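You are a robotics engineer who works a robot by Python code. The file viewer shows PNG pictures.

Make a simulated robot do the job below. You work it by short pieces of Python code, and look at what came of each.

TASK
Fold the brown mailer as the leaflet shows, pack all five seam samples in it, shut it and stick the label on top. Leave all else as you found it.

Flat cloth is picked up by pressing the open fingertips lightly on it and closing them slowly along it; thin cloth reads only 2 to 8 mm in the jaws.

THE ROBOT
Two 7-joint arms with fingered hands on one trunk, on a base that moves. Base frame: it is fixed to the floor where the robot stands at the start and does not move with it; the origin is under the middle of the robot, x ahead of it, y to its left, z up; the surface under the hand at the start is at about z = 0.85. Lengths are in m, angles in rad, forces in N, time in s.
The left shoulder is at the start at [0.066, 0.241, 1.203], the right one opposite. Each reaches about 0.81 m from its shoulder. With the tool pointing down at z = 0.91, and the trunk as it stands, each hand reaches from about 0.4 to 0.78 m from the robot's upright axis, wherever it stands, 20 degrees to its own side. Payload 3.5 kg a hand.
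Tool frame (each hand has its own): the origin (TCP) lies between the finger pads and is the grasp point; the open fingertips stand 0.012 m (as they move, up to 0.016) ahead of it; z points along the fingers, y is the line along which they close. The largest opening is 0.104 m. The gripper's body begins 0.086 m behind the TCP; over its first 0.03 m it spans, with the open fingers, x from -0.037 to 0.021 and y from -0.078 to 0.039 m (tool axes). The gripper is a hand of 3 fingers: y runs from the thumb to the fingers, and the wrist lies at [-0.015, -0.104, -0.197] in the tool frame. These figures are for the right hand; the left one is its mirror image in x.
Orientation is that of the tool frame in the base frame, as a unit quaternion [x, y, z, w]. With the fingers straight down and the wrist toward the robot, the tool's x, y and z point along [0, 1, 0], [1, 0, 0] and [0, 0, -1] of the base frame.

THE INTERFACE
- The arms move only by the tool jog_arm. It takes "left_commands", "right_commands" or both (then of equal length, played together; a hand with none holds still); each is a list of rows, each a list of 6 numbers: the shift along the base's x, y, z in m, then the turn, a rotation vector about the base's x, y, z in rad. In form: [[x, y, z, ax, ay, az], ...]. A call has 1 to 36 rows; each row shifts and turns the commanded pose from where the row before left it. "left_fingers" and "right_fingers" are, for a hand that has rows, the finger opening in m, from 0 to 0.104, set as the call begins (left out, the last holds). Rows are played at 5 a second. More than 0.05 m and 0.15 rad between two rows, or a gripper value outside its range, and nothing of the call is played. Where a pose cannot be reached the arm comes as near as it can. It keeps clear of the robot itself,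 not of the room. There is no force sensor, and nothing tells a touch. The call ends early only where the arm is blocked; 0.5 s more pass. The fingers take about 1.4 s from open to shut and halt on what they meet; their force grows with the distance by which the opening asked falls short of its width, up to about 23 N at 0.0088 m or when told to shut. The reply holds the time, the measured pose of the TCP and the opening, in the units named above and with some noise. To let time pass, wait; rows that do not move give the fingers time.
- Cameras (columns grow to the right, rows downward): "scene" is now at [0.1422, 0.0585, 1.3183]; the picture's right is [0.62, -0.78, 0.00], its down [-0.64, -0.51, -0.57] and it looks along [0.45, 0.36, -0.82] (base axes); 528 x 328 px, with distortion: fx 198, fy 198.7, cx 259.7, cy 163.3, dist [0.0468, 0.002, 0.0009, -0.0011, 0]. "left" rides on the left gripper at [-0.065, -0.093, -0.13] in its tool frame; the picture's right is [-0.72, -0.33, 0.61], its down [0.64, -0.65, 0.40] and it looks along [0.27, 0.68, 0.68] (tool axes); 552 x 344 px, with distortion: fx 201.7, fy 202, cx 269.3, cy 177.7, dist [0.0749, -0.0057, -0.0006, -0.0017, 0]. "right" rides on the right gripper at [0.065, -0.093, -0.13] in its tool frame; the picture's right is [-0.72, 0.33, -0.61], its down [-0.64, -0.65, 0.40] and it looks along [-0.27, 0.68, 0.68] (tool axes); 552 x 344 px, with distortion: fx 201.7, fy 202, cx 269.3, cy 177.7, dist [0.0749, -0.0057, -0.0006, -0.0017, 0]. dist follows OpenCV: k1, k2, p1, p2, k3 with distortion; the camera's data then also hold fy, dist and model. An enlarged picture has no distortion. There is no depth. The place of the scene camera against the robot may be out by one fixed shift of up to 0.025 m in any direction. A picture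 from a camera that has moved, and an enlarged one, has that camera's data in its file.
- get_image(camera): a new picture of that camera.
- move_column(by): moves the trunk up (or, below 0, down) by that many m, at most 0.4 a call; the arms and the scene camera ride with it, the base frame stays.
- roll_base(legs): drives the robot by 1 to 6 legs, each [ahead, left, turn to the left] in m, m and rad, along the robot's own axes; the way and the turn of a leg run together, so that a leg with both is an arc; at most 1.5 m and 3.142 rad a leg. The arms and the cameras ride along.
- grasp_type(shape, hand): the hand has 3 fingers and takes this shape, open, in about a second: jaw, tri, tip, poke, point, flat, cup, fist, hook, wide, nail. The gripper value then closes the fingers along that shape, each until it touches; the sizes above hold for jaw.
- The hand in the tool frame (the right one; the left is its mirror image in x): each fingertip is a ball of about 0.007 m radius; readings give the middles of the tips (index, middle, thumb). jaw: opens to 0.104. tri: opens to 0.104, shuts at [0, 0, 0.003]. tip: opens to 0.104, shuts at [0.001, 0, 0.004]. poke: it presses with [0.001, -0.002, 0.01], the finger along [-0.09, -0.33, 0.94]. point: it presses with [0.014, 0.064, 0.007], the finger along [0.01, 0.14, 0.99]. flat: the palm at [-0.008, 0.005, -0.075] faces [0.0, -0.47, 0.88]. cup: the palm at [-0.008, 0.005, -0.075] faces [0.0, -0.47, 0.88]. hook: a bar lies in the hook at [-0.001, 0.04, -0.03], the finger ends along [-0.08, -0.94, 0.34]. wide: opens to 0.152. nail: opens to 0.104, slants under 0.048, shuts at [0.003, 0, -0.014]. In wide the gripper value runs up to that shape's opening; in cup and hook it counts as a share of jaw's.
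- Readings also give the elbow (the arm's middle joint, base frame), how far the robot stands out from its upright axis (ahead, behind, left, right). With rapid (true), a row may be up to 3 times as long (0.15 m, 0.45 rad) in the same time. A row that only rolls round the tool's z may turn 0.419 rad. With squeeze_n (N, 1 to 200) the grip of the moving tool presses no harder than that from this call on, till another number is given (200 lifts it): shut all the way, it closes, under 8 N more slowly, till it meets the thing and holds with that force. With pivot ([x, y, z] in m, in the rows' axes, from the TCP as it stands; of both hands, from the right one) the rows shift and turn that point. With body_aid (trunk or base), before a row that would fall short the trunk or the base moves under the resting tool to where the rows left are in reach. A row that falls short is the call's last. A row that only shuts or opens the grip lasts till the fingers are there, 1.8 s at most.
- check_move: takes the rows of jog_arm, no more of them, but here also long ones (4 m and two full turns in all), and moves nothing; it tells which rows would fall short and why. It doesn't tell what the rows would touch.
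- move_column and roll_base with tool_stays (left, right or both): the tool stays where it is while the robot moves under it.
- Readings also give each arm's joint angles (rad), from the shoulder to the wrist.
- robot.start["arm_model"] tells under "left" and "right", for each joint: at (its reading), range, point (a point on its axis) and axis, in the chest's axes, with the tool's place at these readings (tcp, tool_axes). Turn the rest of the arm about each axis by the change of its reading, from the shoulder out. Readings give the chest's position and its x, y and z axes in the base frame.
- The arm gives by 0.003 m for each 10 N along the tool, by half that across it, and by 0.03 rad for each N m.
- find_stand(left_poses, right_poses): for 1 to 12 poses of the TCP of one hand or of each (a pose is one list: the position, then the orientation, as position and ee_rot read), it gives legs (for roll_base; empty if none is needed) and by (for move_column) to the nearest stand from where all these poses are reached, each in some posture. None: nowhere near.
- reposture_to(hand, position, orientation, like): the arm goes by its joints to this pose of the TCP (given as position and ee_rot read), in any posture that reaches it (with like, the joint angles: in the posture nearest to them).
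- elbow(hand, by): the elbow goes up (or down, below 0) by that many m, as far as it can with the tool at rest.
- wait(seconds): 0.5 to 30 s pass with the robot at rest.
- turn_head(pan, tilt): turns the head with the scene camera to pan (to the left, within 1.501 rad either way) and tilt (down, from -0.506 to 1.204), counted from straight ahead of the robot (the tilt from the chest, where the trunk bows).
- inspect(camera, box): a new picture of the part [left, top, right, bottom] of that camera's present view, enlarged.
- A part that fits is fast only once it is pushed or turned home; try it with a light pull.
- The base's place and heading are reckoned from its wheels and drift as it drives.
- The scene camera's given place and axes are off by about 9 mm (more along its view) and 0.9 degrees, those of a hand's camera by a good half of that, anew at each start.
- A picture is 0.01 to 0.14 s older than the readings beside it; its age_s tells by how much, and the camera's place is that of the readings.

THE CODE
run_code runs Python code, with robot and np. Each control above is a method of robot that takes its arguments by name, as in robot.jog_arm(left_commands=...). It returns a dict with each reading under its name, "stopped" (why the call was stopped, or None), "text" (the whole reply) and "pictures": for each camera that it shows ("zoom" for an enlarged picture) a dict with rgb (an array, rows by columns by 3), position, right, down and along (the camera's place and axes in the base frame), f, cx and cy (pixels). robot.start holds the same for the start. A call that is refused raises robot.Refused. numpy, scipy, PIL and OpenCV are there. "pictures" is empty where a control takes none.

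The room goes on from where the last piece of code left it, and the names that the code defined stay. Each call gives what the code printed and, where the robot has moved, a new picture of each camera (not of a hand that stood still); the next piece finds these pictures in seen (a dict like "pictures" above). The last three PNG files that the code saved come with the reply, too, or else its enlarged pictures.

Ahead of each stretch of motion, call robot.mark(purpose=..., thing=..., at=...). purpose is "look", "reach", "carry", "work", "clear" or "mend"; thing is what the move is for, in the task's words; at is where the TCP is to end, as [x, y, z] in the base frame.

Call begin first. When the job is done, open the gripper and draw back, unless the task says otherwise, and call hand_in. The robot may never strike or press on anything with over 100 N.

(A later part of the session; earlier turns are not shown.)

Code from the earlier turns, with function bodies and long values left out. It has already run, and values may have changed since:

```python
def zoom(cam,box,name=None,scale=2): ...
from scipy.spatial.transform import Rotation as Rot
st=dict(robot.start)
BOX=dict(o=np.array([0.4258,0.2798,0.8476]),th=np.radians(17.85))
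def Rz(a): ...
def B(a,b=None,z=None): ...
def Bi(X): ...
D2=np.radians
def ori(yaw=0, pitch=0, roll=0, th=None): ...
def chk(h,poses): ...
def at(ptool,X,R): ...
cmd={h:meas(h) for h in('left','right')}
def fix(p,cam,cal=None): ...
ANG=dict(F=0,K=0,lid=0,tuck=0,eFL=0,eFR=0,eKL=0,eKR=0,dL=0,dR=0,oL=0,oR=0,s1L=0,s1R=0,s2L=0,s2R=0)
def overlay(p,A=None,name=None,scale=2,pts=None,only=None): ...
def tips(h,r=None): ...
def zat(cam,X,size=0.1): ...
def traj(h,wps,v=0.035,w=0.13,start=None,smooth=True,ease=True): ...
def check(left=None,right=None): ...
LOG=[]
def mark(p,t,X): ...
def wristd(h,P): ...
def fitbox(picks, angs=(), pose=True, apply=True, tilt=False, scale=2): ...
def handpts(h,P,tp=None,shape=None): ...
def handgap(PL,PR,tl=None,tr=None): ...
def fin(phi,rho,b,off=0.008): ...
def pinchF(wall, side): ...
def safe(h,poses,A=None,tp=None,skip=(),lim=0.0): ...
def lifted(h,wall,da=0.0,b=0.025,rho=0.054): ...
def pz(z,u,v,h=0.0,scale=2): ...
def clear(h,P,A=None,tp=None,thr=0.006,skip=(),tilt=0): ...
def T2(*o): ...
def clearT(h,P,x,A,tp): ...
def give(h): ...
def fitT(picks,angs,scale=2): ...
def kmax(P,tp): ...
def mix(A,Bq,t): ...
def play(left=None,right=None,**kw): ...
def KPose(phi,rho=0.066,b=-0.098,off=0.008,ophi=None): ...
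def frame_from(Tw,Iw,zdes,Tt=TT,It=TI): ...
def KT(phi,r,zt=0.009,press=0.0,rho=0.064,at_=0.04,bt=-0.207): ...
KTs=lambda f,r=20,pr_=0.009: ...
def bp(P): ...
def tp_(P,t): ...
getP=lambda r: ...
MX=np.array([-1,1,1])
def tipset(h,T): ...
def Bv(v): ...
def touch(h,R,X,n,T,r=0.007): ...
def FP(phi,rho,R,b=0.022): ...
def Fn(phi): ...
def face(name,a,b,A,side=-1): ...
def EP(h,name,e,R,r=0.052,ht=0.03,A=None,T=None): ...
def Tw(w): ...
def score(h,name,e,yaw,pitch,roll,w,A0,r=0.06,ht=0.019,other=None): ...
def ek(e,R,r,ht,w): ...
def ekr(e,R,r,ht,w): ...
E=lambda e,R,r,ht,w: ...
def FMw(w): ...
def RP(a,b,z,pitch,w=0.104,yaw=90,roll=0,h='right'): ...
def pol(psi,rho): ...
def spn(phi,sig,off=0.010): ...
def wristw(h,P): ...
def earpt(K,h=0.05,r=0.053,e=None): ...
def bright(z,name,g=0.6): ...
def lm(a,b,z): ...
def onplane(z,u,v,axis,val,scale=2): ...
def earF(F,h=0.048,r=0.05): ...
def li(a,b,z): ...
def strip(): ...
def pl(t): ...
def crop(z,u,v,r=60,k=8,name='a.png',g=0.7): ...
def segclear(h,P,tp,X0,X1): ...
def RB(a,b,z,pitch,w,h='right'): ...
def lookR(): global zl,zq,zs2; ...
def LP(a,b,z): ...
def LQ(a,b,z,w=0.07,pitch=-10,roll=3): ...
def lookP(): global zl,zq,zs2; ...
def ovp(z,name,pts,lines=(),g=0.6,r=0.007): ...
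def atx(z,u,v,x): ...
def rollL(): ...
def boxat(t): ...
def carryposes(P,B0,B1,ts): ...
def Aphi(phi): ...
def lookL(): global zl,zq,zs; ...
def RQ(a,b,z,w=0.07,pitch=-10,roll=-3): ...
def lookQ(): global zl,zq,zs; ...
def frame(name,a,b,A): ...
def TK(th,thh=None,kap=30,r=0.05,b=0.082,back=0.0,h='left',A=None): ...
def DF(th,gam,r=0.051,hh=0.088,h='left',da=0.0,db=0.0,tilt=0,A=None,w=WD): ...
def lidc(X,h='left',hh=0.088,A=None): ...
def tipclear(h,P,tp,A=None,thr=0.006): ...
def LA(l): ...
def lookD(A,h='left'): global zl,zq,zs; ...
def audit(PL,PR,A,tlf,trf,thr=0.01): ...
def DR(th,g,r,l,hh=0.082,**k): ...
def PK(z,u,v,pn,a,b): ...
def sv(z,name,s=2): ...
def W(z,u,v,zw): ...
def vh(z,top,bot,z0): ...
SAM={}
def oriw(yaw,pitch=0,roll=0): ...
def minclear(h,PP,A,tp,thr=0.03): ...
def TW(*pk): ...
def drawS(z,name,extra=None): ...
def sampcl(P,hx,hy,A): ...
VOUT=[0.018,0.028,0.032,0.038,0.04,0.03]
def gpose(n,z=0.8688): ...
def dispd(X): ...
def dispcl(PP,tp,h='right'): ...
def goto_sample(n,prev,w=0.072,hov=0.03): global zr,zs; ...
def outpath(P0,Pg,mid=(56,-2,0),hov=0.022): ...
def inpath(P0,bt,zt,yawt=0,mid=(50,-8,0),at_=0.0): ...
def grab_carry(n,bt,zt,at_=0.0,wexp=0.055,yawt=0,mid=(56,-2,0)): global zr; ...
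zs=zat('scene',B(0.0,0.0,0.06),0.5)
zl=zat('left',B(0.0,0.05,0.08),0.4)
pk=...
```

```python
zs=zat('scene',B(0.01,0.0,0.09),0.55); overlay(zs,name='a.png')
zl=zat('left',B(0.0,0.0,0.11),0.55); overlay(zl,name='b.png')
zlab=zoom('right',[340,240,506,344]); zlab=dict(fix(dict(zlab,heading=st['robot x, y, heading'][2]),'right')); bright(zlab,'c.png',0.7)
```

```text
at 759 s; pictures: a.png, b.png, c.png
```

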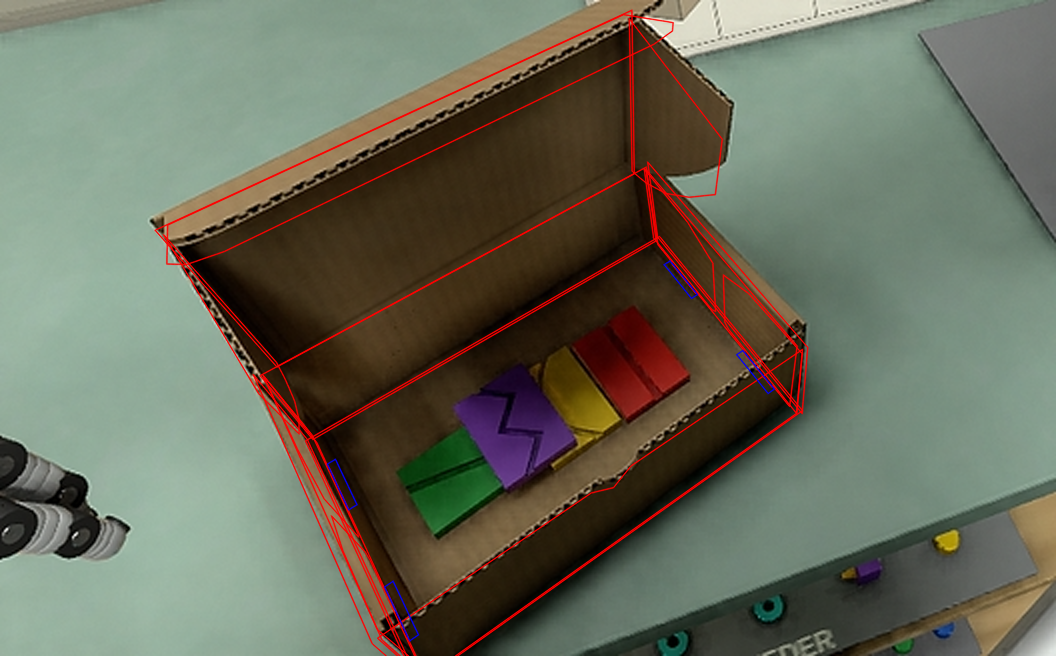

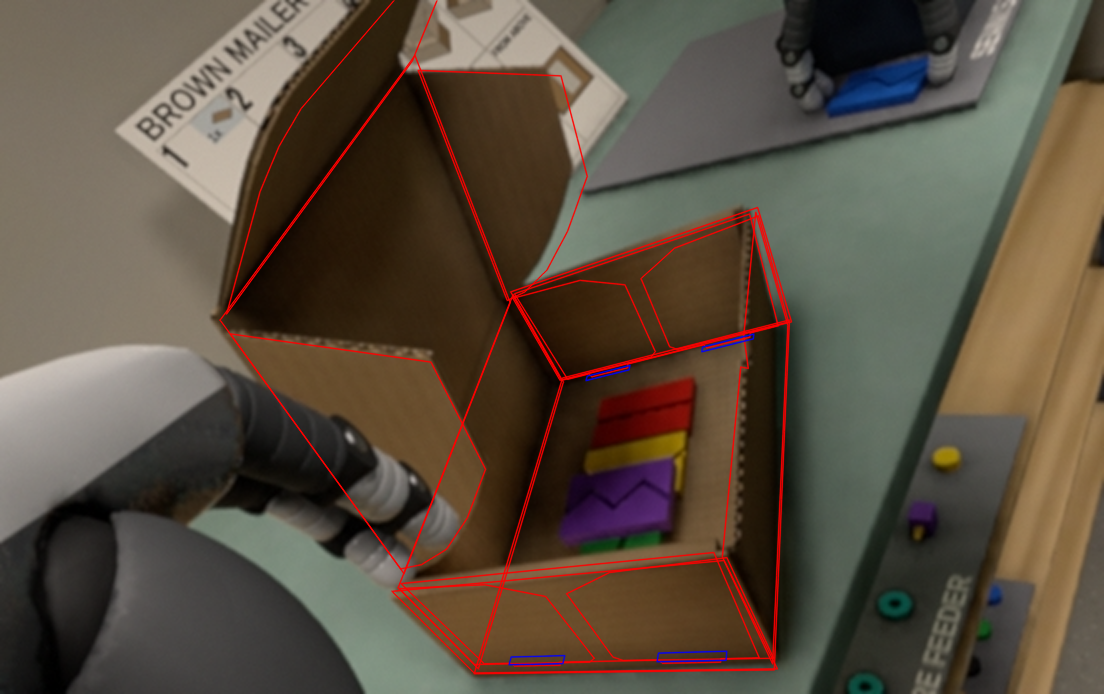

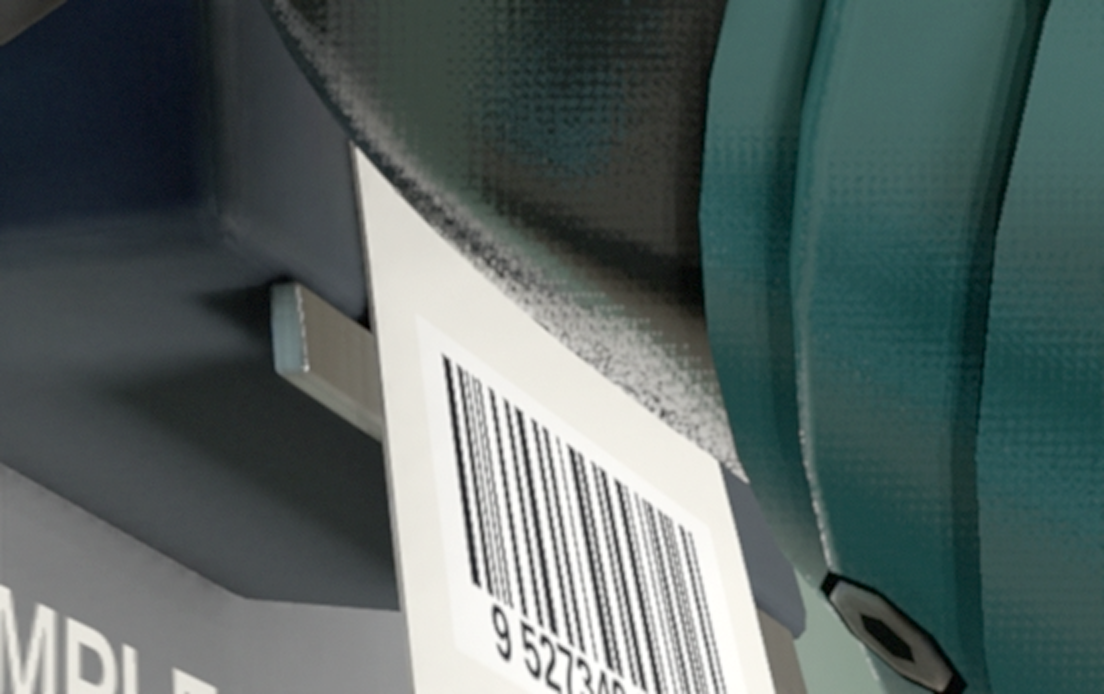

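```python
z1=zat('scene',B(-0.02,-0.11,0.04),0.22); overlay(z1,name='a.png')
z2=zat('left',B(0.0,-0.11,0.04),0.24); overlay(z2,name='b.png')
bright(z2,'c.png',0.6)
```

```text
at 759 s; pictures: a.png, b.png, c.png
```

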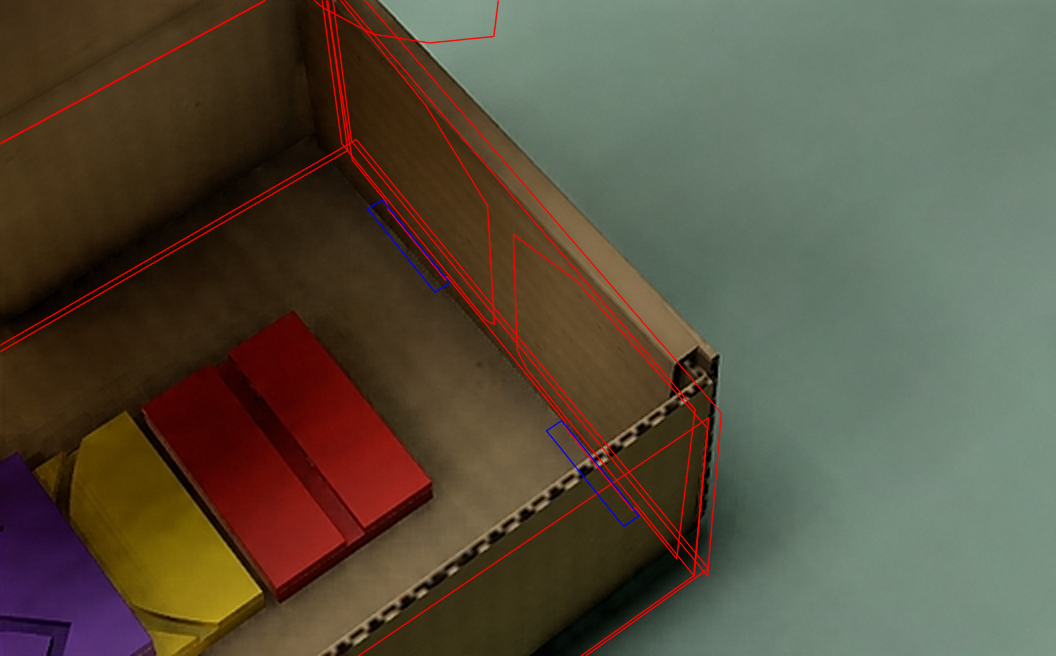

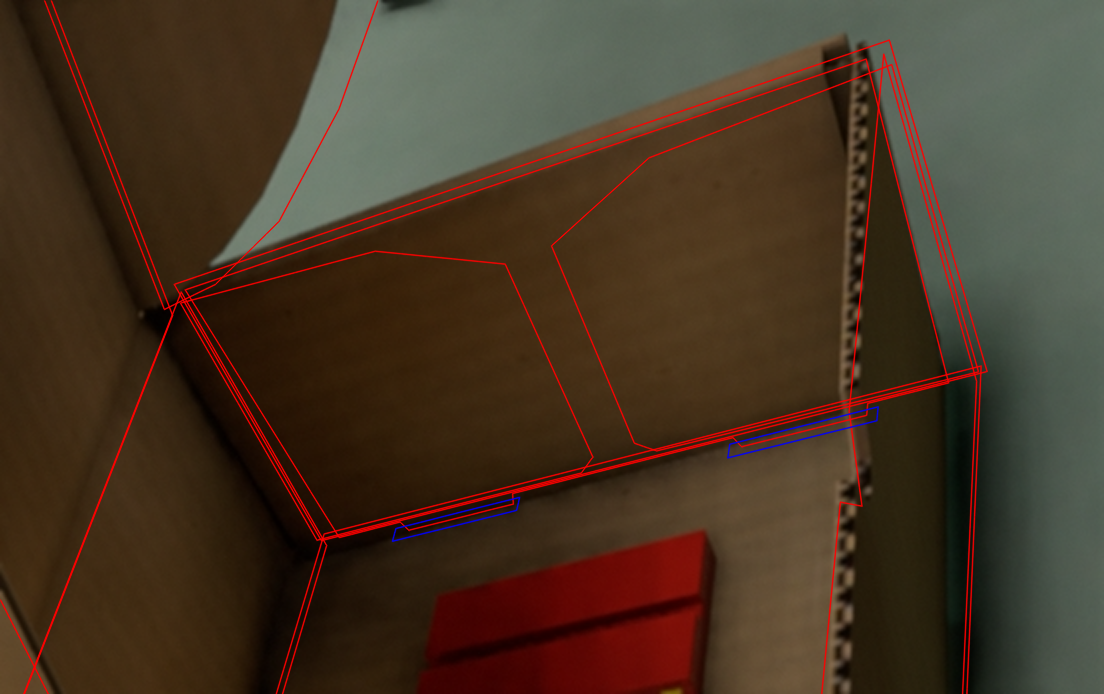

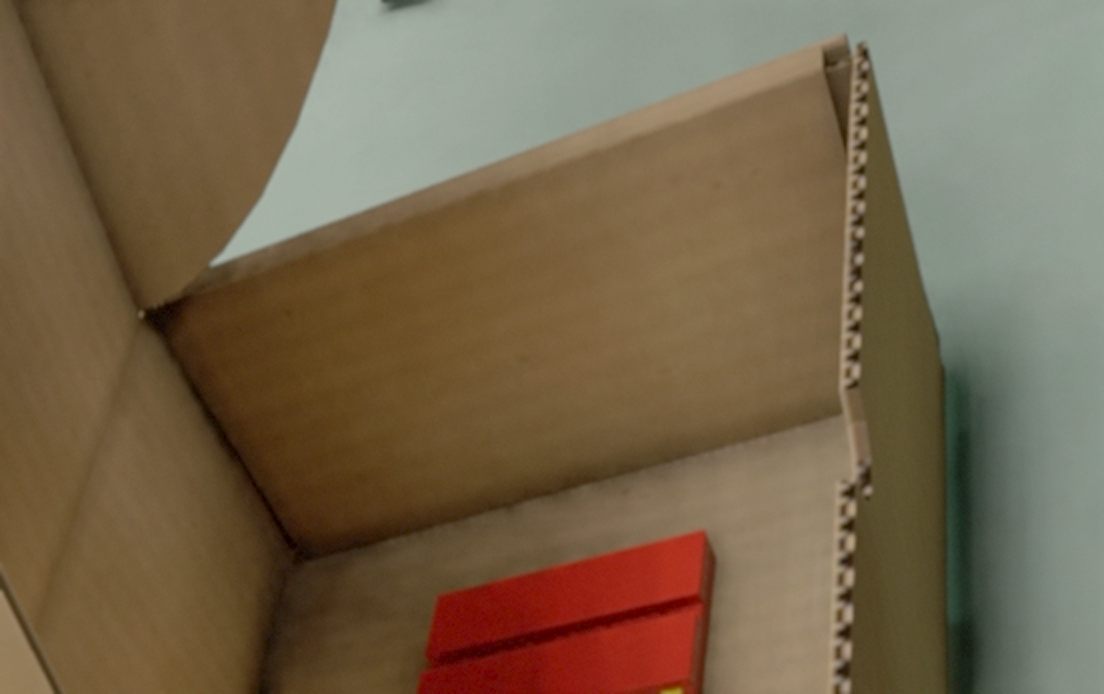

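```python
pk=[PK(z1,718,354,'oR',-0.0776,-0.199),PK(z1,704,514,'oR',-0.0776,-0.1187),PK(zs,382,622,'oL',-0.0776,0.199),PK(zs,733,103,'dR',0.273,-0.1751),PK(zs,726,162,'dR',0.2206,-0.1751),PK(zs,153,221,'lid',0.304,0.1068),
    PK(z2,846,36,'oR',-0.0776,-0.199),PK(zl,776,667,'oL',-0.0776,0.1187),PK(zl,476,674,'oL',0.0776,0.1187),PK(zl,432,353,'dL',0.273,0.1751),PK(zl,487,467,'dL',0.2206,0.1751),PK(zl,216,317,'lid',0.304,0.1068),PK(z2,142,315,'lid',0.156,-0.1068)]
fitbox(pk,angs=('lid','dL','dR','K')); A0=dict(ANG); print(BOX)
overlay(zs,name='a.png'); overlay(zl,name='b.png')
```

```text
move [ 0.0057 -0.0029] turn 2.3  {'lid': 6.6, 'dL': 89.4, 'dR': 71.5, 'K': 92.0} res mm [1.4 3.5 3.3 0.9 0.6 1.5 3.1 4.7 2.1 1.8 1.9 1.2 0.4]
{'o': array([0.4004, 0.1321, 0.8514]), 'th': np.float64(0.30411142867811336)}
at 759 s; pictures: a.png, b.png
```

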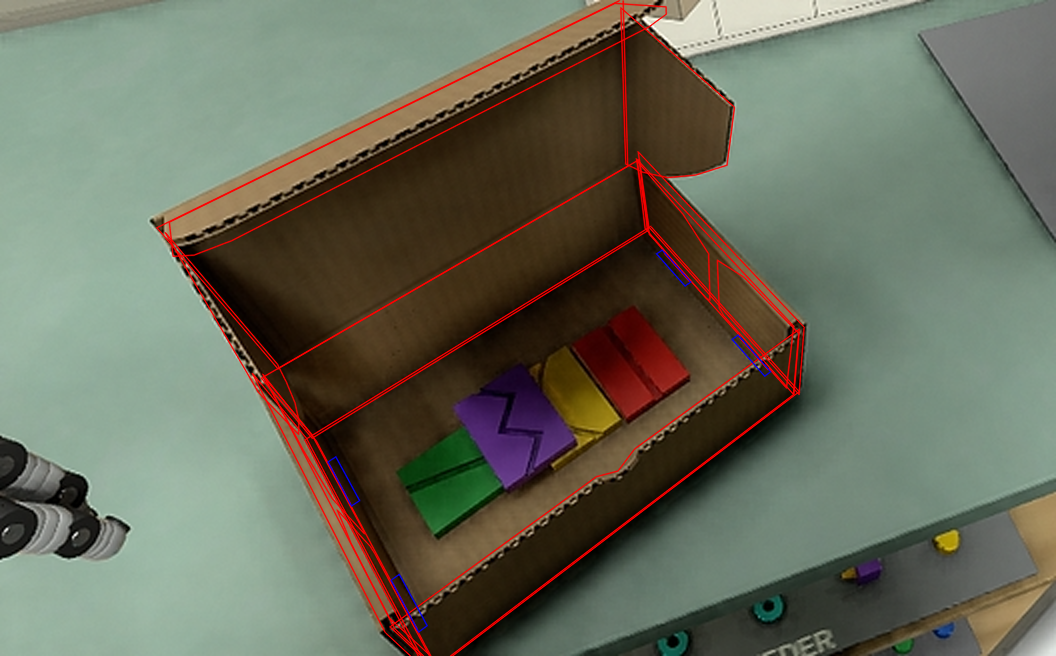

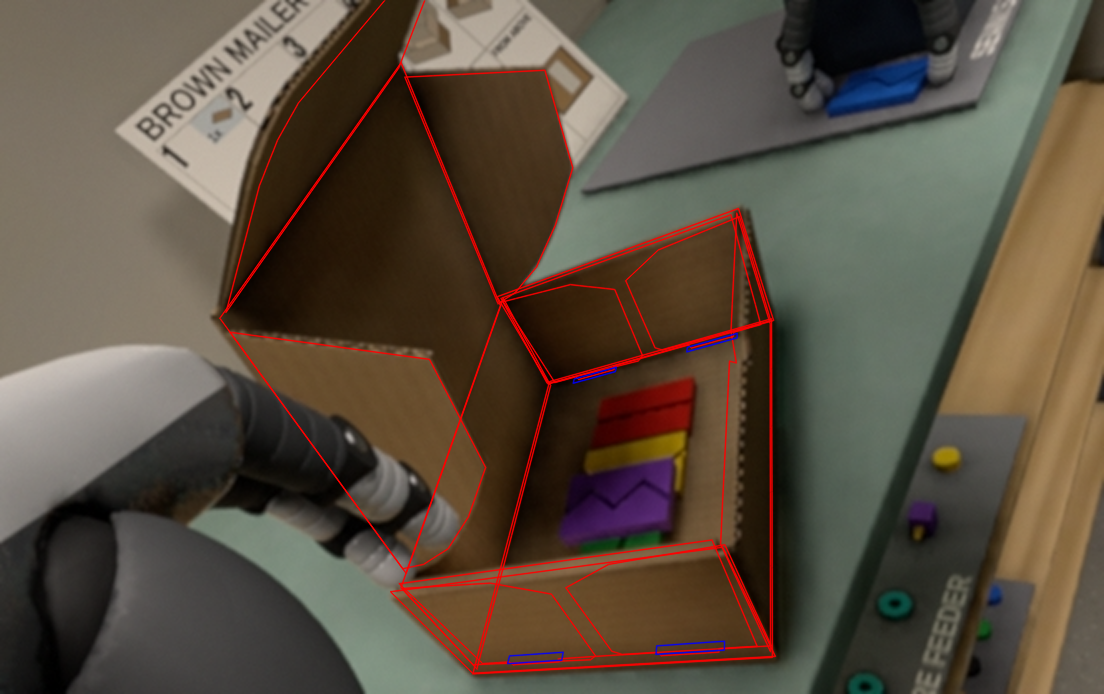

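```python
for n,uv in {'green':[(397,471),(436,534)],'purple':[(454,407),(523,364),(577,443),(508,486)],'red':[(634,306),(690,378),(627,416)]}.items():
    print(n,np.array([Bi(W(zs,u,v,0.8514+(0.0185 if n=='purple' else 0.0105)))[:2] for u,v in uv]).round(3).tolist())
print(type(LOG),len(LOG), LOG[-1] if len(str(LOG[-1]))<800 else str(LOG[-1])[:800])
print(st['text'][:1500])
```

```text
green [[0.022, 0.086], [-0.022, 0.085]]
purple [[0.032, 0.044], [0.031, 0.001], [-0.03, 0.002], [-0.027, 0.043]]
red [[0.027, -0.073], [-0.033, -0.072], [-0.03, -0.03]]
<class 'list'> 187 clock: 759.0
left_position: [0.2851, 0.3279, 1.0214]
left_ee_rot: [0.903, 0.412, -0.065, 0.106]
left_width: 0.0898
left_shape: jaw
left_fingertips: [[-0.0066, 0.0518, 0.0038], [0.0109, 0.0518, 0.0037], [-0.0004, -0.0524, 0.0026]]
left_joint angles: [1.499, 1.004, -1.714, 2.295, 1.269, -0.618, 0.372]
left_elbow: [0.0438, 0.6682, 1.2387]
right_position: [0.3546, -0.2369, 0.8705]
right_ee_rot: [0.764, 0.645, 0.001, 0.001]
right_width: 0.0716
right_shape: jaw
right_fingertips: [[0.006, 0.043, 0.0045], [-0.0114, 0.0426, 0.0047], [0.0008, -0.0448, 0.0032]]
right_joint angles: [0.81, 1.805, -1.887, 2.274, -0.251, -0.785, 2.142]
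right_elbow: [0.1762, -0.3671, 1.3023]
right joints allow a turn about the tool's z of: [1.571, -0.698]
trunk travel left (down, up): [-0.37, 0.384]
robot x, y, heading: [
clock: 0.0
left_position: [0.3121, 0.4355, 0.9759]
left_ee_rot: [0.707, 0.707, -0.001, 0.001]
left_width: 0.1036
left_shape: jaw
left_fingertips: [[-0.0064, 0.0583, 0.0033], [0.0111, 0.0589, 0.0041], [-0.0002, -0.0583, 0.0015]]
left_joint angles: [-0.463, 0.773, 0.951, 2.435, 1.129, -1.515, 0.154]
left_elbow: [-0.0326, 0.4695, 1.0267]
right_position: [0.5092, 0.0282, 1.0724]
right_ee_rot: [0.707, 0.708, 0.0, 0.001]
right_width: 0.1036
right_shape: jaw
right_fingertips: [[0.0061, 0.0576, 0.0029], [-0.0101, 0.0592, 0.0044], [0.0, -0.0587, 0.0019]]
right_joint angles: [1.63, 0.131, -1.278, 1.688, 0.873, -1.784, 1.37]
right_elbow: [0.366, -0.2512, 1.1909]
trunk travel left (down, up): [-0.3, 0.454]
robot x, y, heading: [0.0014, 0.0024, -0.006]
stands out: [0.585, 0.24, 0.54, 0.31]
chest position: [0.0459, -0.0002, 1.2064]
chest axes: [[0.9919, 0.0, -0.1273], [0.0, 1.0, 0.0], [0.1273, 0.0, 0.9919]]
head pan, tilt: [0.675, 0.962]
at 759 s; pictures: none, as the robot has not moved
```

```python
handpts_old=handpts
def handpts(h,P,tp=None):
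    out=list(handpts_old(h,P,tp)); s=1 if h=='right' else -1
    ex=[('back',[-0.027,0.029,-0.096],0.01),('back',[0.011,0.029,-0.096],0.01),('back',[-0.027,0.0,-0.116],0.01),('back',[-0.027,-0.035,-0.116],0.01)]
    if tp is not None:
        y=tp[0][1]+0.006; ex+=[('knuckle',[0.010,y,-0.03],0.009),('knuckle',[-0.015,y,-0.03],0.009)]
    for l,X,r in ex: out.append((l,P[0]+P[1]@(np.array(X)*[s,1,1]),r))
    return out
# replay of the earlier exit, on the box as it stood then
Bs=dict(BOX); BOX.update(o=np.array([0.3942,0.1334,0.8514]),th=0.26392)
c0=(B(0,0.03,0.0212),ori(0,0,0)); wp=outpath(c0,gpose('blue'),hov=0.03); print('old exit',minclear('right',traj('right',wp,v=VOUT,w=0.135,start=c0),dict(K=90,lid=9.3,dL=92,dR=82.5),Tw(0.072)))
BOX.update(Bs)
def inpath2(P0,bt,zt,at_=0.0):
    Rm=ori(64,-2,0); Rt=ori(0,0,0)
    M1=(B(-0.09,-0.215,0.10),mix(P0,(P0[0],Rm),0.75)[1]); M2=(B(-0.085,-0.118,0.11),Rm)
    M3=(B(-0.04,-0.045,0.104),mix(M2,(P0[0],Rt),0.3)[1]); M4=(B(-0.004+at_,bt,zt+0.035),mix(M2,(P0[0],Rt),0.92)[1])
    U=(P0[0]+[0,0.002,0.028],P0[1])
    return [U,M1,M2,M3,M4,(B(at_,bt,zt),Rt)]
c=cmd['right']; wp=inpath2(c,-0.027,0.0212,-0.001); PR=traj('right',wp,v=[0.012,0.035,0.035,0.03,0.025,0.01],w=0.135)
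print(len(PR),minclear('right',PR[4:],A0,Tw(0.059)),min(sampcl(P,0.024,0.031,A0) for P in PR[4:]),dispcl(PR,Tw(0.059)),min(round(wristd('right',P),3) for P in PR)); check(right=PR)
```

```text
old exit (0.012, 'finger/dR', 10)
27 (0.015, 'thumb/F', 17) (0.011, 'F') (0.02, 'knuckle', 0) 0.263
right: right hand would fall short: row 22, 23, 24, 25, 26, 27 (row 22: joint 1, 2 at its end (1 is at the shoulder); short by 0.009 m and 0.087 rad; another posture of the arm reaches the last pose; with body_aid the robot looks for a place from which the rows are in reach)
at 759 s; pictures: scene
```

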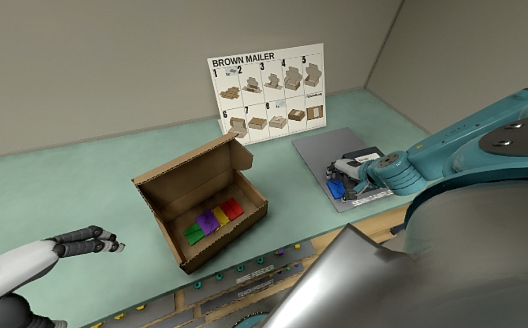

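```python
def inpath2(P0,bt,zt,at_=0.0,yawt=0,ym=64,m1=(-0.09,-0.215,0.10),f1=0.75,a2=-0.085):
    Rm=ori(ym,-2,0); Rt=ori(yawt,0,0)
    M1=(B(*m1),mix(P0,(P0[0],Rm),f1)[1]); M2=(B(a2,-0.118,0.11),Rm)
    M3=(B(-0.036,-0.042,0.106),mix(M2,(P0[0],Rt),0.3)[1]); M4=(B(-0.004+at_,bt,zt+0.035),mix(M2,(P0[0],Rt),0.92)[1])
    U=(P0[0]+[0,0.002,0.028],P0[1])
    return [U,M1,M2,M3,M4,(B(at_,bt,zt),Rt)]
V2=[0.012,0.035,0.035,0.03,0.025,0.01]
for kw in [dict(yawt=10),dict(yawt=20),dict(yawt=30),dict(m1=(-0.055,-0.23,0.10),f1=0.6),dict(m1=(-0.055,-0.23,0.10),f1=0.9),dict(m1=(-0.05,-0.25,0.09),f1=0.4,ym=58,a2=-0.078)]:
    wp=inpath2(c,-0.027,0.0212,-0.001,**kw); PR=traj('right',wp,v=V2,w=0.135)
    print(kw,len(PR),minclear('right',PR[4:],A0,Tw(0.059)),chk('right',PR)[:110])
```

```text
{'yawt': 10} 27 (0.016, 'tip0/oR', 9) every row is in reach
{'yawt': 20} 26 (0.016, 'tip0/oR', 9) every row is in reach
{'yawt': 30} 25 (0.015, 'wrist/tuck', 14) every row is in reach
{'m1': (-0.055, -0.23, 0.1), 'f1': 0.6} 27 (0.015, 'thumb/F', 17) every row is in reach
{'m1': (-0.055, -0.23, 0.1), 'f1': 0.9} 29 (0.015, 'thumb/F', 19) right hand would fall short: row 24, 25, 26, 27, 28, 29 (row 24: joint 1, 2 at its end (1 is at the shoulder);
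{'m1': (-0.05, -0.25, 0.09), 'f1': 0.4, 'ym': 58, 'a2': -0.078} 26 (0.015, 'thumb/F', 16) every row is in reach
at 759 s; pictures: scene
```

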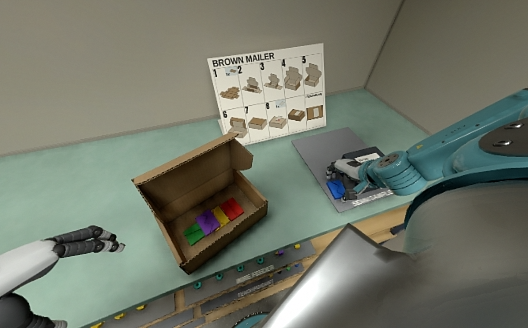

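```python
c=cmd['right']; Pc=(c[0]+[0,0,0.0003],c[1])
wp=inpath2(Pc,-0.030,0.0215,-0.001,yawt=4,m1=(-0.065,-0.228,0.103),f1=0.6); PR=traj('right',wp,v=V2,w=0.135,start=Pc)
m=minclear('right',PR[4:],A0,Tw(0.059)); s=min(sampcl(P,0.024,0.031,A0) for P in PR[4:]); print(m,s)
if check(right=[Pc]+PR) and m[0]>0.01 and s[0]>0.008:
    mark('reach','blue seam sample',Pc[0])
    play(right=[Pc]*4,rf=0.0,squeeze_n=12,show=False); print('grip',st['right_width'])
    if abs(st['right_width']-0.055)<0.005 and check(right=PR):
        mark('carry','blue seam sample',wp[-1][0])
        play(right=PR)
        zr=zat('right',B(0,-0.02,0.02),0.2); bright(zr,'a.png',0.6)
        zl=zat('left',B(0.0,0.0,0.11),0.55); overlay(zl,name='b.png')
```

```text
(0.016, 'thumb/F', 17) (0.015, 'F')
right: every row is in reach
grip 0.055
right: every row is in reach
left box [-0.0515  0.2211  0.17  ] err [-0.0009  0.0019  0.    ] rot [ 0.0004 -0.0037 -0.0043] w 0.0898 jaw q [1.503, 1.004, -1.712, 2.297, 1.272, -0.621, 0.374]
    tips [[-0.0299, 0.1736, 0.1748], [-0.0152, 0.1824, 0.1713], [-0.08, 0.2641, 0.1603]] elbow [-0.1798  0.6183  0.3873]
right box [-0.0011 -0.0303  0.0213] err [-0.0001 -0.0003 -0.0002] rot [-0.0009  0.0044  0.0003] w 0.0544 jaw q [0.274, 0.661, -0.777, 2.196, 0.106, -1.407, 0.92]
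    tips [[0.0324, -0.0228, 0.0173], [0.0329, -0.0381, 0.0177], [-0.0371, -0.0338, 0.0181]] elbow [-0.2636 -0.278   0.1792]
stopped None t 767.1
at 767 s; pictures: scene, right, a.png, b.png
```

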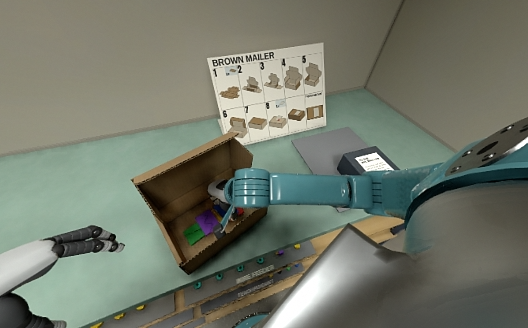

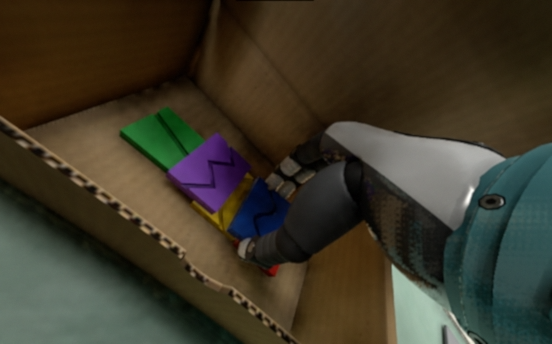

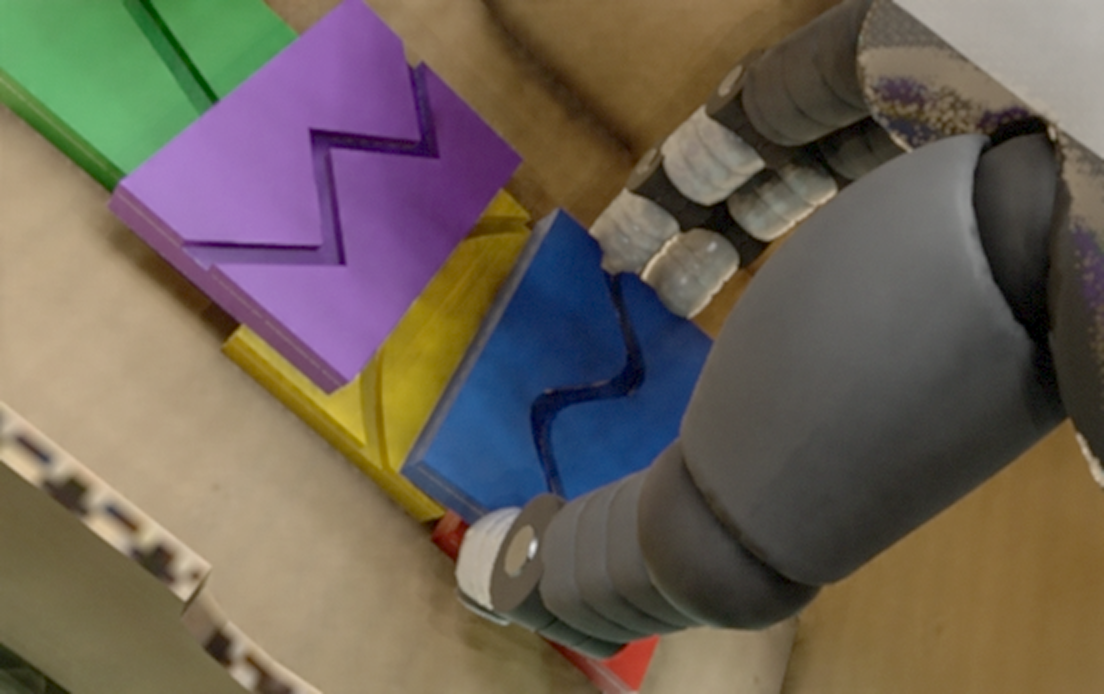

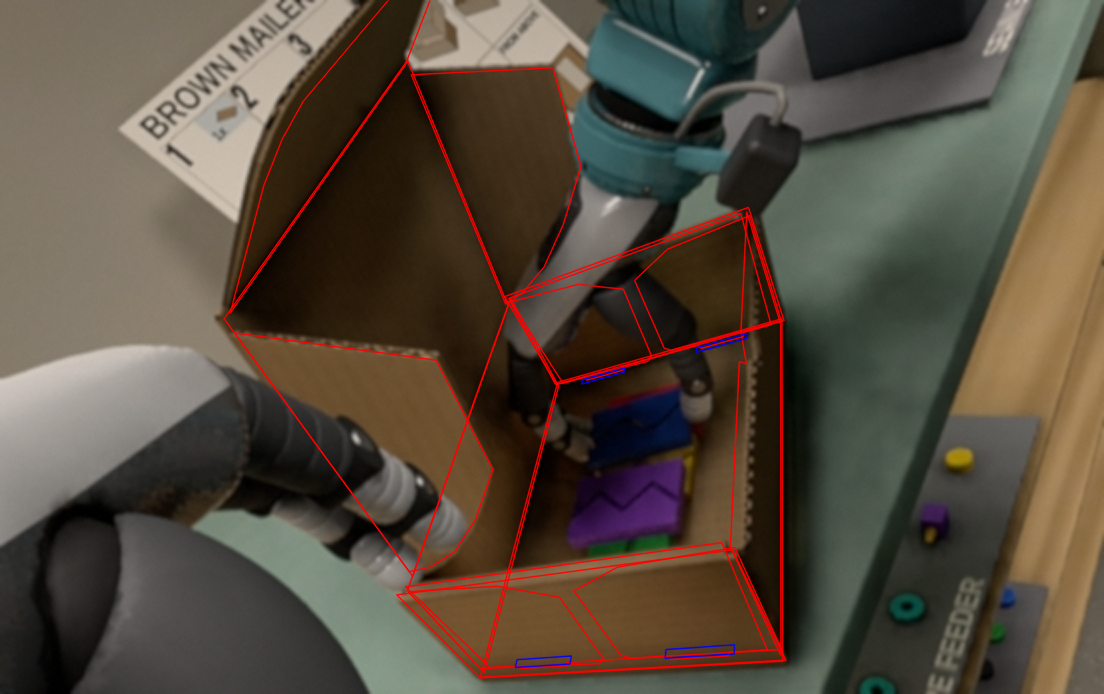

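```python
def handpts(h,P,tp=None):
    out=list(handpts_old(h,P,tp)); s=1 if h=='right' else -1
    ex=[('back',[-0.027,0.029,-0.096],0.01),('back',[0.011,0.029,-0.096],0.01),('back',[-0.027,0.0,-0.116],0.01),('back',[-0.027,-0.035,-0.116],0.01),('mcp',[0.012,0.04,-0.066],0.012),('mcp',[-0.016,0.04,-0.066],0.012)]
    if tp is not None:
        y=tp[0][1]+0.006; ex+=[('knuckle',[0.010,y,-0.03],0.009),('knuckle',[-0.015,y,-0.03],0.009)]
    for l,X,r in ex: out.append((l,P[0]+P[1]@(np.array(X)*[s,1,1]),r))
    return out
def AC(l,t,K=90): return dict(K=K,lid=l,tuck=t,dL=90,dR=90)
def RC(p,kap,yaw=0): return ori(yaw,p,0)@Rot.from_rotvec([0,-D2(kap),0]).as_matrix()
def CL(l,t,p,kap,w,r=0.05,b=0.0,off=0.0,yaw=0):
    X,ea,eb,ni=frame('tuck',0.3021+r,b,AC(l,t)); return at((Tw(w)*MX)[2],X-ni*(0.008+off),RC(p,kap,yaw))
def lidgap(P,w,l,t=90):
    X,ea,eb,ni=frame('lid',0.3021,0,AC(l,t)); T=(P[1]@(Tw(w)*MX).T).T+P[0]
    return np.round(-(T[:2]-X)@ni-0.008,4),np.round(-(T[:2]-X)@ea,3)
def pcontact(l,t,kap,w,r=0.05,gap=0.001):
    ps=np.arange(-30,70,0.5)
    for p in ps:
        if lidgap(CL(l,t,p,kap,w,r),w,l)[0].min()>gap: return p
for w in (0.05,0.06,0.07,0.08):
  for kap in (20,35):
    for l,t in [(58,106),(67,104)]:
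        p=pcontact(l,t,kap,w); P=CL(l,t,p,kap,w)
        print(w,kap,l,t,'pitch',p,lidgap(P,w,l)[1],round(wristd('left',P),3),Bi(wristw('left',P)).round(3) if True else '',{**clear('left',P,AC(l,t),Tw(w)*MX,0.008)})
```

```text
0.05 20 58 106 pitch 39.0 [0.026 0.032] 0.376 [-0.241  0.082  0.208] {}
0.05 20 67 104 pitch 48.5 [0.024 0.03 ] 0.404 [-0.26   0.082  0.155] {}
0.05 35 58 106 pitch 41.0 [0.023 0.032] 0.366 [-0.226  0.127  0.181] {}
0.05 35 67 104 pitch 50.0 [0.021 0.03 ] 0.395 [-0.24   0.127  0.133] {'thumb/F': 0.006}
0.06 20 58 106 pitch 25.0 [0.046 0.051] 0.367 [-0.208  0.082  0.248] {}
0.06 20 67 104 pitch 34.0 [0.044 0.049] 0.382 [-0.233  0.082  0.202] {}
0.06 35 58 106 pitch 26.5 [0.043 0.051] 0.352 [-0.199  0.127  0.22 ] {}
0.06 35 67 104 pitch 35.5 [0.041 0.05 ] 0.372 [-0.22   0.127  0.175] {}
0.07 20 58 106 pitch 16.0 [0.062 0.066] 0.37 [-0.18   0.082  0.269] {}
0.07 20 67 104 pitch 25.5 [0.06  0.064] 0.377 [-0.21   0.082  0.226] {}
0.07 35 58 106 pitch 17.5 [0.059 0.067] 0.352 [-0.176  0.127  0.24 ] {'thumb/tuck': 0.008}
0.07 35 67 104 pitch 27.0 [0.057 0.064] 0.365 [-0.201  0.127  0.198] {'thumb/tuck': 0.008}
0.08 20 58 106 pitch 10.0 [0.076 0.08 ] 0.376 [-0.158  0.082  0.281] {'thumb/tuck': 0.006}
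0.08 20 67 104 pitch 19.5 [0.074 0.077] 0.378 [-0.19   0.082  0.241] {'thumb/tuck': 0.006}
0.08 35 58 106 pitch 11.5 [0.073 0.08 ] 0.357 [-0.157  0.127  0.251] {'thumb/tuck': 0.006, 'thenar/lid': 0.007}
0.08 35 67 104 pitch 20.5 [0.071 0.078] 0.364 [-0.183  0.127  0.213] {'thumb/tuck': 0.006}
at 767 s; pictures: none, as the robot has not moved
```

```python
WC=0.07; tC=Tw(WC)*MX
def seqL(k0,k1,b=0.0,yaw=0):
    S=[(8,49,0,k0,0.058,0.02),(8,49,0,k0,0.058,0),(30,50,0,(2*k0+k1)/3,0.056,0),(45,58,3,(k0+2*k1)/3,0.054,0),(52,76,8,k1,0.052,0),(57,105,17,k1,0.049,0),(65,105,25,k1,0.049,0)]
    return [(CL(l,t,p,k,WC,r,b,off,yaw),l,t) for l,t,p,k,r,off in S]
cL=cmd['left']
for k0,k1 in [(55,30),(45,25),(40,40),(60,40),(30,30),(60,50)]:
    S=seqL(k0,k1); pre=[(B(-0.025,0.21,0.245),mix(cL,S[0][0],0.45)[1]),(B(0.03,0.11,0.30),mix(cL,S[0][0],0.9)[1])]
    PL=traj('left',pre+[s[0] for s in S],v=0.035,w=0.14)
    print(k0,k1,len(PL),[ (lidgap(P,WC,l)[0].min(),clear('left',P,AC(l,t),tC,0.007)) for P,l,t in S[1:]],chk('left',PL)[:200])
```

```text
55 30 20 [(np.float64(0.0358), {'thumb/tuck': 0.004}), (np.float64(0.0229), {'thumb/tuck': 0.007}), (np.float64(0.0079), {}), (np.float64(-0.0004), {}), (np.float64(0.003), {}), (np.float64(0.003), {})] left hand would fall short: row 18, 19, 20 (row 18: the arm would meet the robot's body; short by 0.013 m and 0.07 rad; the last pose is in reach with the trunk moved by 0.05 m; with body_aid the robo
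45 25 19 [(np.float64(0.036), {'thumb/tuck': 0.005}), (np.float64(0.0235), {}), (np.float64(0.0086), {}), (np.float64(0.0001), {}), (np.float64(0.0035), {}), (np.float64(0.0035), {})] left hand would fall short: row 17, 18, 19 (row 17: the arm would meet the robot's body; short by 0.014 m and 0.07 rad; the last pose is in reach with the trunk moved by 0.05 m; with body_aid the robo
40 40 19 [(np.float64(0.036), {'thumb/tuck': 0.005}), (np.float64(0.0233), {}), (np.float64(0.0078), {}), (np.float64(-0.0014), {}), (np.float64(0.0021), {}), (np.float64(0.0021), {})] every row is in reach
60 40 20 [(np.float64(0.0358), {'thumb/tuck': 0.003}), (np.float64(0.0226), {'thumb/tuck': 0.006}), (np.float64(0.0072), {}), (np.float64(-0.0014), {}), (np.float64(0.0021), {}), (np.float64(0.0021), {})] every row is in reach
30 30 19 [(np.float64(0.0362), {'thumb/tuck': 0.006}), (np.float64(0.0241), {}), (np.float64(0.0087), {}), (np.float64(-0.0004), {}), (np.float64(0.003), {}), (np.float64(0.003), {})] left hand would fall short: row 17, 18, 19 (row 17: the arm would meet the robot's body; short by 0.013 m and 0.07 rad; the last pose is in reach with the trunk moved by 0.05 m; with body_aid the robo
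60 50 20 [(np.float64(0.0358), {'thumb/tuck': 0.003}), (np.float64(0.0224), {'thumb/tuck': 0.006}), (np.float64(0.0068), {}), (np.float64(-0.0022), {'finger/lid': 0.006}), (np.float64(0.0013), {'thumb/tuck': 0.007, 'palm/lid': -0.0, 'palm/tuck': -0.001}), (np.float64(0.0013), {'thumb/tuck': 0.007, 'palm/lid': -0.0, 'palm/tuck': -0.001})] every row is in reach
at 767 s; pictures: scene
```

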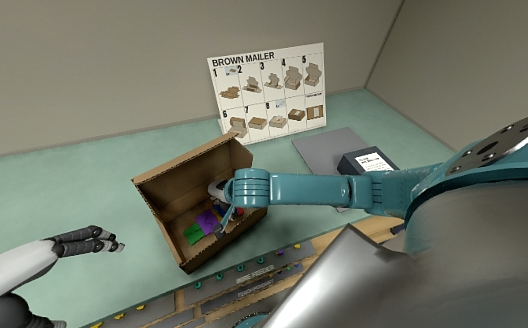

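```python
def toRobot(X):
    x,y,h=st['robot x, y, heading']; return (Rz(-h)@(X-np.array([x,y,0]))).round(3)
def camw(h,P): return P[0]+P[1]@np.array([0.068*(1 if h=='right' else -1),-0.101,-0.138])
for yaw,kap in [(0,40),(0,30),(-15,32),(-25,28),(-25,20)]:
    out=[]
    for l,t in [(57,105),(65,105)]:
        ps=[p for p in np.arange(-10,60,0.5) if lidgap(CL(l,t,p,kap,WC,0.049,0,0,yaw),WC,l)[0].min()>0.001]; p=ps[0]; P=CL(l,t,p,kap,WC,0.049,0,0,yaw)
        out.append((p,lidgap(P,WC,l)[1].tolist(),clear('left',P,AC(l,t),tC,0.009)))
    print(yaw,kap,out,'wrist',toRobot(wristw('left',P)),'cam',toRobot(camw('left',P)))
print(st['chest position'],toRobot(np.array(st['chest position'])),st['stands out'])
WR=0.072; tR=Tw(WR)
def RN(l,th=92,r=0.052,hh=0.078,db=0.0,R=None):
    R=ori(82,28,0) if R is None else R
    C,up,eb,ni=frame('lid',0.1538+hh,-0.1068,LA(l)); ea=-ni; eo=-eb; S,Cs=np.sin(D2(th)),np.cos(D2(th))
    return at(tR[0],C+ea*(-r*S+0.008*Cs)+eo*(r*Cs+0.008*S+db),R)
def RS(a=0.0855,b=-0.05,z=0.055,R=None):
    R=ori(85,12,16) if R is None else R
    return at(tR[0],B(a,b,z),R)
for nm,P,A in [('n8',RN(8),AC(8,49)),('n30',RN(30),AC(30,50)),('s',RS(),AC(35,50)),('s57',RS(),AC(57,105))]:
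    print(nm,Bi(P[0]).round(3),round(wristd('right',P),3),clear('right',P,A,tR,0.015),tipclear('right',P,tR,A,0.012),[handgap(s[0],P,tC,tR) for s in seqL(40,30,0,-15)[1:]])
```

```text
0 40 [(np.float64(16.5), [0.058, 0.066], {'thumb/tuck': 0.007}), (np.float64(24.5), [0.058, 0.066], {'thumb/tuck': 0.007})] wrist [0.209 0.004 1.05 ] cam [ 0.205 -0.097  1.059]
0 30 [(np.float64(15.5), [0.06, 0.066], {'thumb/tuck': 0.008}), (np.float64(23.5), [0.06, 0.066], {'thumb/tuck': 0.008})] wrist [ 0.202 -0.022  1.072] cam [ 0.205 -0.124  1.065]
-15 32 [(np.float64(16.0), [0.055, 0.065], {'thumb/tuck': 0.006}), (np.float64(24.0), [0.055, 0.065], {'thumb/tuck': 0.006, 'thenar/lid': 0.009})] wrist [0.238 0.01  1.068] cam [ 0.213 -0.089  1.063]
-25 28 [(np.float64(17.0), [0.05, 0.061], {'thumb/tuck': 0.006, 'thenar/lid': 0.008}), (np.float64(24.5), [0.05, 0.061], {'thumb/tuck': 0.005, 'thenar/lid': 0.006, 'thenar/tuck': 0.007})] wrist [0.256 0.013 1.074] cam [ 0.218 -0.08   1.063]
-25 20 [(np.float64(16.0), [0.051, 0.061], {'thumb/tuck': 0.006}), (np.float64(23.5), [0.052, 0.062], {'thumb/tuck': 0.006})] wrist [ 0.242 -0.007  1.088] cam [ 0.21  -0.101  1.064]
[0.0117, 0.1456, 1.2746] [ 0.032 -0.     1.275] [0.457, 0.24, 0.544, 0.484]
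n8 [ 0.014 -0.153  0.131] 0.443 {'finger/dR': 0.003, 'knuckle/dR': 0.007} {'tip0/dR': -0.001, 'tip1/dR': 0.002} [(0.141, 'finger', 'finger'), (0.104, 'finger', 'finger'), (0.087, 'finger', 'knuckle'), (0.083, 'finger', 'finger'), (0.083, 'finger', 'finger'), (0.087, 'finger', 'finger')]
n30 [-0.007 -0.153  0.103] 0.439 {'finger/dR': 0.003, 'knuckle/dR': 0.007} {'tip0/dR': -0.001, 'tip1/dR': 0.002} [(0.161, 'thumb', 'finger'), (0.122, 'finger', 'finger'), (0.096, 'finger', 'knuckle'), (0.087, 'finger', 'knuckle'), (0.086, 'finger', 'finger'), (0.085, 'finger', 'finger')]
s [ 0.086 -0.093  0.049] 0.536 {'thumb/oR': 0.014, 'finger/K': 0.004, 'finger/lid': 0.006, 'knuckle/K': 0.009, 'knuckle/lid': 0.009} {'tip0/K': 0.002, 'tip2/K': 0.012, 'tip2/oR': 0.009} [(0.125, 'finger', 'back'), (0.114, 'finger', 'back'), (0.109, 'finger', 'mcp'), (0.102, 'finger', 'mcp'), (0.089, 'finger', 'mcp'), (0.093, 'finger', 'knuckle')]
s57 [ 0.086 -0.093  0.049] 0.536 {'thumb/oR': 0.014, 'finger/K': 0.004, 'finger/lid': 0.006, 'knuckle/K': 0.009, 'knuckle/lid': 0.009} {'tip0/K': 0.002, 'tip2/K': 0.012, 'tip2/oR': 0.009} [(0.125, 'finger', 'back'), (0.114, 'finger', 'back'), (0.109, 'finger', 'mcp'), (0.102, 'finger', 'mcp'), (0.089, 'finger', 'mcp'), (0.093, 'finger', 'knuckle')]
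at 767 s; pictures: none, as the robot has not moved
```

```python
YL=-15; KL=32
def CC(l,t,p,r=0.05,off=0.0,kap=KL,b=0.0): return CL(l,t,p,kap,WC,r,b,off,YL)
cR=cmd['right']; cL=cmd['left']; Rm=ori(64,-2,0)
N0=RN(8,70,db=0.012)
wR=[(cR[0]+[0,0,0.035],mix(cR,(cR[0],Rm),0.08)[1]),(B(-0.036,-0.045,0.108),mix(cR,(cR[0],Rm),0.65)[1]),(B(-0.088,-0.115,0.112),Rm),(B(-0.08,-0.2,0.118),ori(76,14,0)),(B(-0.02,-0.212,0.126),ori(81,25,0)),N0]
PR=[cR,cR]+traj('right',wR,v=[0.016,0.024,0.028,0.032,0.03,0.018],w=0.125)
L0=CC(8,49,0,0.057,off=0.016,kap=40)
wL=[(B(-0.03,0.22,0.245),mix(cL,L0,0.45)[1]),(B(0.025,0.12,0.305),mix(cL,L0,0.9)[1]),(L0[0]+[0,0.02,0.012],L0[1]),L0]
PL=traj('left',wL,v=[0.026,0.03,0.026,0.012],w=0.12); PL=[cL]*max(0,len(PR)-len(PL))+PL
audit(PL,PR,A0,tC,tR,thr=0.016)
print(check(left=PL,right=PR))
```

```text
0 [-0.051  0.219  0.17 ] 0.29 {} | [-0.001 -0.03   0.021] 0.32 {'finger/K': 0.016, 'knuckle/K': 0.015} 0.14
1 [-0.051  0.219  0.17 ] 0.29 {} | [-0.001 -0.03   0.021] 0.32 {'finger/K': 0.016, 'knuckle/K': 0.015} 0.14
2 [-0.051  0.219  0.17 ] 0.29 {} | [-0.001 -0.03   0.03 ] 0.31 {'finger/K': 0.015, 'knuckle/K': 0.014} 0.141
3 [-0.051  0.219  0.17 ] 0.29 {} | [-0.001 -0.03   0.046] 0.3 {'finger/K': 0.015, 'finger/lid': 0.014, 'mcp/lid': 0.014, 'knuckle/K': 0.014, 'knuckle/lid': 0.013} 0.145
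4 [-0.051  0.219  0.17 ] 0.29 {} | [-0.001 -0.03   0.06 ] 0.29 {'finger/lid': 0.012, 'mcp/lid': 0.011, 'knuckle/lid': 0.011} 0.152
5 [-0.049  0.221  0.183] 0.29 {} | [-0.005 -0.031  0.074] 0.29 {'finger/lid': 0.013, 'mcp/lid': 0.012, 'knuckle/lid': 0.012} 0.174
6 [-0.044  0.223  0.206] 0.29 {} | [-0.011 -0.033  0.087] 0.28 {} 0.188
7 [-0.037  0.222  0.228] 0.29 {} | [-0.02  -0.037  0.098] 0.27 {} 0.191
8 [-0.029  0.22   0.246] 0.29 {} | [-0.03  -0.041  0.106] 0.27 {} 0.198
9 [-0.019  0.209  0.264] 0.29 {} | [-0.041 -0.049  0.109] 0.27 {} 0.204
10 [-0.007  0.187  0.281] 0.3 {} | [-0.059 -0.068  0.11 ] 0.26 {} 0.218
11 [0.007 0.16  0.295] 0.31 {} | [-0.078 -0.094  0.111] 0.26 {} 0.239
12 [0.019 0.132 0.304] 0.33 {} | [-0.09  -0.122  0.112] 0.27 {} 0.253
13 [0.03  0.109 0.305] 0.34 {} | [-0.093 -0.158  0.114] 0.3 {} 0.271
14 [0.043 0.084 0.303] 0.36 {} | [-0.088 -0.191  0.116] 0.34 {} 0.284
15 [0.056 0.058 0.3  ] 0.38 {} | [-0.071 -0.202  0.119] 0.38 {} 0.273
16 [0.065 0.034 0.296] 0.4 {} | [-0.038 -0.21   0.123] 0.42 {} 0.252
17 [0.069 0.015 0.292] 0.41 {} | [-0.015 -0.212  0.127] 0.45 {} 0.232
18 [0.067 0.003 0.287] 0.41 {} | [ 0.002 -0.206  0.129] 0.46 {} 0.211
19 [ 0.064 -0.006  0.281] 0.41 {} | [ 0.016 -0.193  0.132] 0.46 {} 0.185
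20 [ 0.063 -0.009  0.278] 0.42 {} | [ 0.021 -0.184  0.132] 0.46 {'tip0/dR': 0.015} 0.171
left: every row is in reach
right: every row is in reach
True
at 767 s; pictures: scene
```

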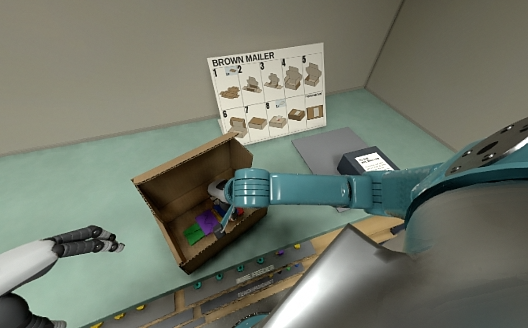

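```python
WR=0.069; tR=Tw(WR); N0=RN(8,70,db=0.012)
wR=[(cR[0]+Rz(BOX['th'])@np.array([-0.005,0,0.035]),mix(cR,(cR[0],Rm),0.08)[1]),(B(-0.038,-0.045,0.108),mix(cR,(cR[0],Rm),0.65)[1]),(B(-0.088,-0.115,0.112),Rm),(B(-0.08,-0.2,0.118),ori(76,14,0)),(B(-0.02,-0.212,0.126),ori(81,25,0)),N0]
PR=[cR,cR]+traj('right',wR,v=[0.014,0.024,0.028,0.032,0.03,0.018],w=0.125)
PL=traj('left',wL,v=[0.026,0.03,0.026,0.012],w=0.12); PL=[cL]*max(0,len(PR)-len(PL))+PL
print(minclear('right',PR,A0,tR))
if check(left=PL,right=PR):
    mark('reach','lid and right dust flap of the brown mailer',L0[0])
    play(left=PL,right=PR,lf=WC,rf=WR)
    zs=zat('scene',B(0.01,0.0,0.12),0.6); overlay(zs,name='a.png',pts=np.vstack([tips('left'),tips('right')]))
    zr=zat('right',B(0.02,-0.08,0.14),0.3); overlay(zr,name='b.png',pts=tips('right'))
    zl=zat('left',B(0.02,-0.02,0.24),0.3); overlay(zl,name='c.png',pts=tips('left'))
```

```text
(0.012, 'thumb/F', 5)
left: every row is in reach
right: every row is in reach
left box [ 0.0615 -0.0082  0.2793] err [-0.0013  0.0012  0.0012] rot [ 0.001  -0.0066 -0.001 ] w 0.0718 jaw q [1.593, 0.251, -1.517, 1.77, 0.979, -0.853, 1.656]
    tips [[0.1006, -0.0257, 0.2806], [0.104, -0.0125, 0.2694], [0.0205, 0.0004, 0.2763]] elbow [-0.0558  0.4251  0.4062]
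right box [ 0.0222 -0.1844  0.1313] err [ 0.0016 -0.0014 -0.0017] rot [-0.0006 -0.0017  0.0001] w 0.0677 jaw q [0.654, 1.274, -0.867, 1.489, 2.545, -1.166, -1.707]
    tips [[0.0206, -0.1457, 0.1467], [0.0377, -0.1479, 0.1472], [0.017, -0.2204, 0.1083]] elbow [-0.253  -0.3894  0.3444]
stopped None t 773.0
at 773 s; pictures: scene, right, left, a.png, b.png, c.png
```

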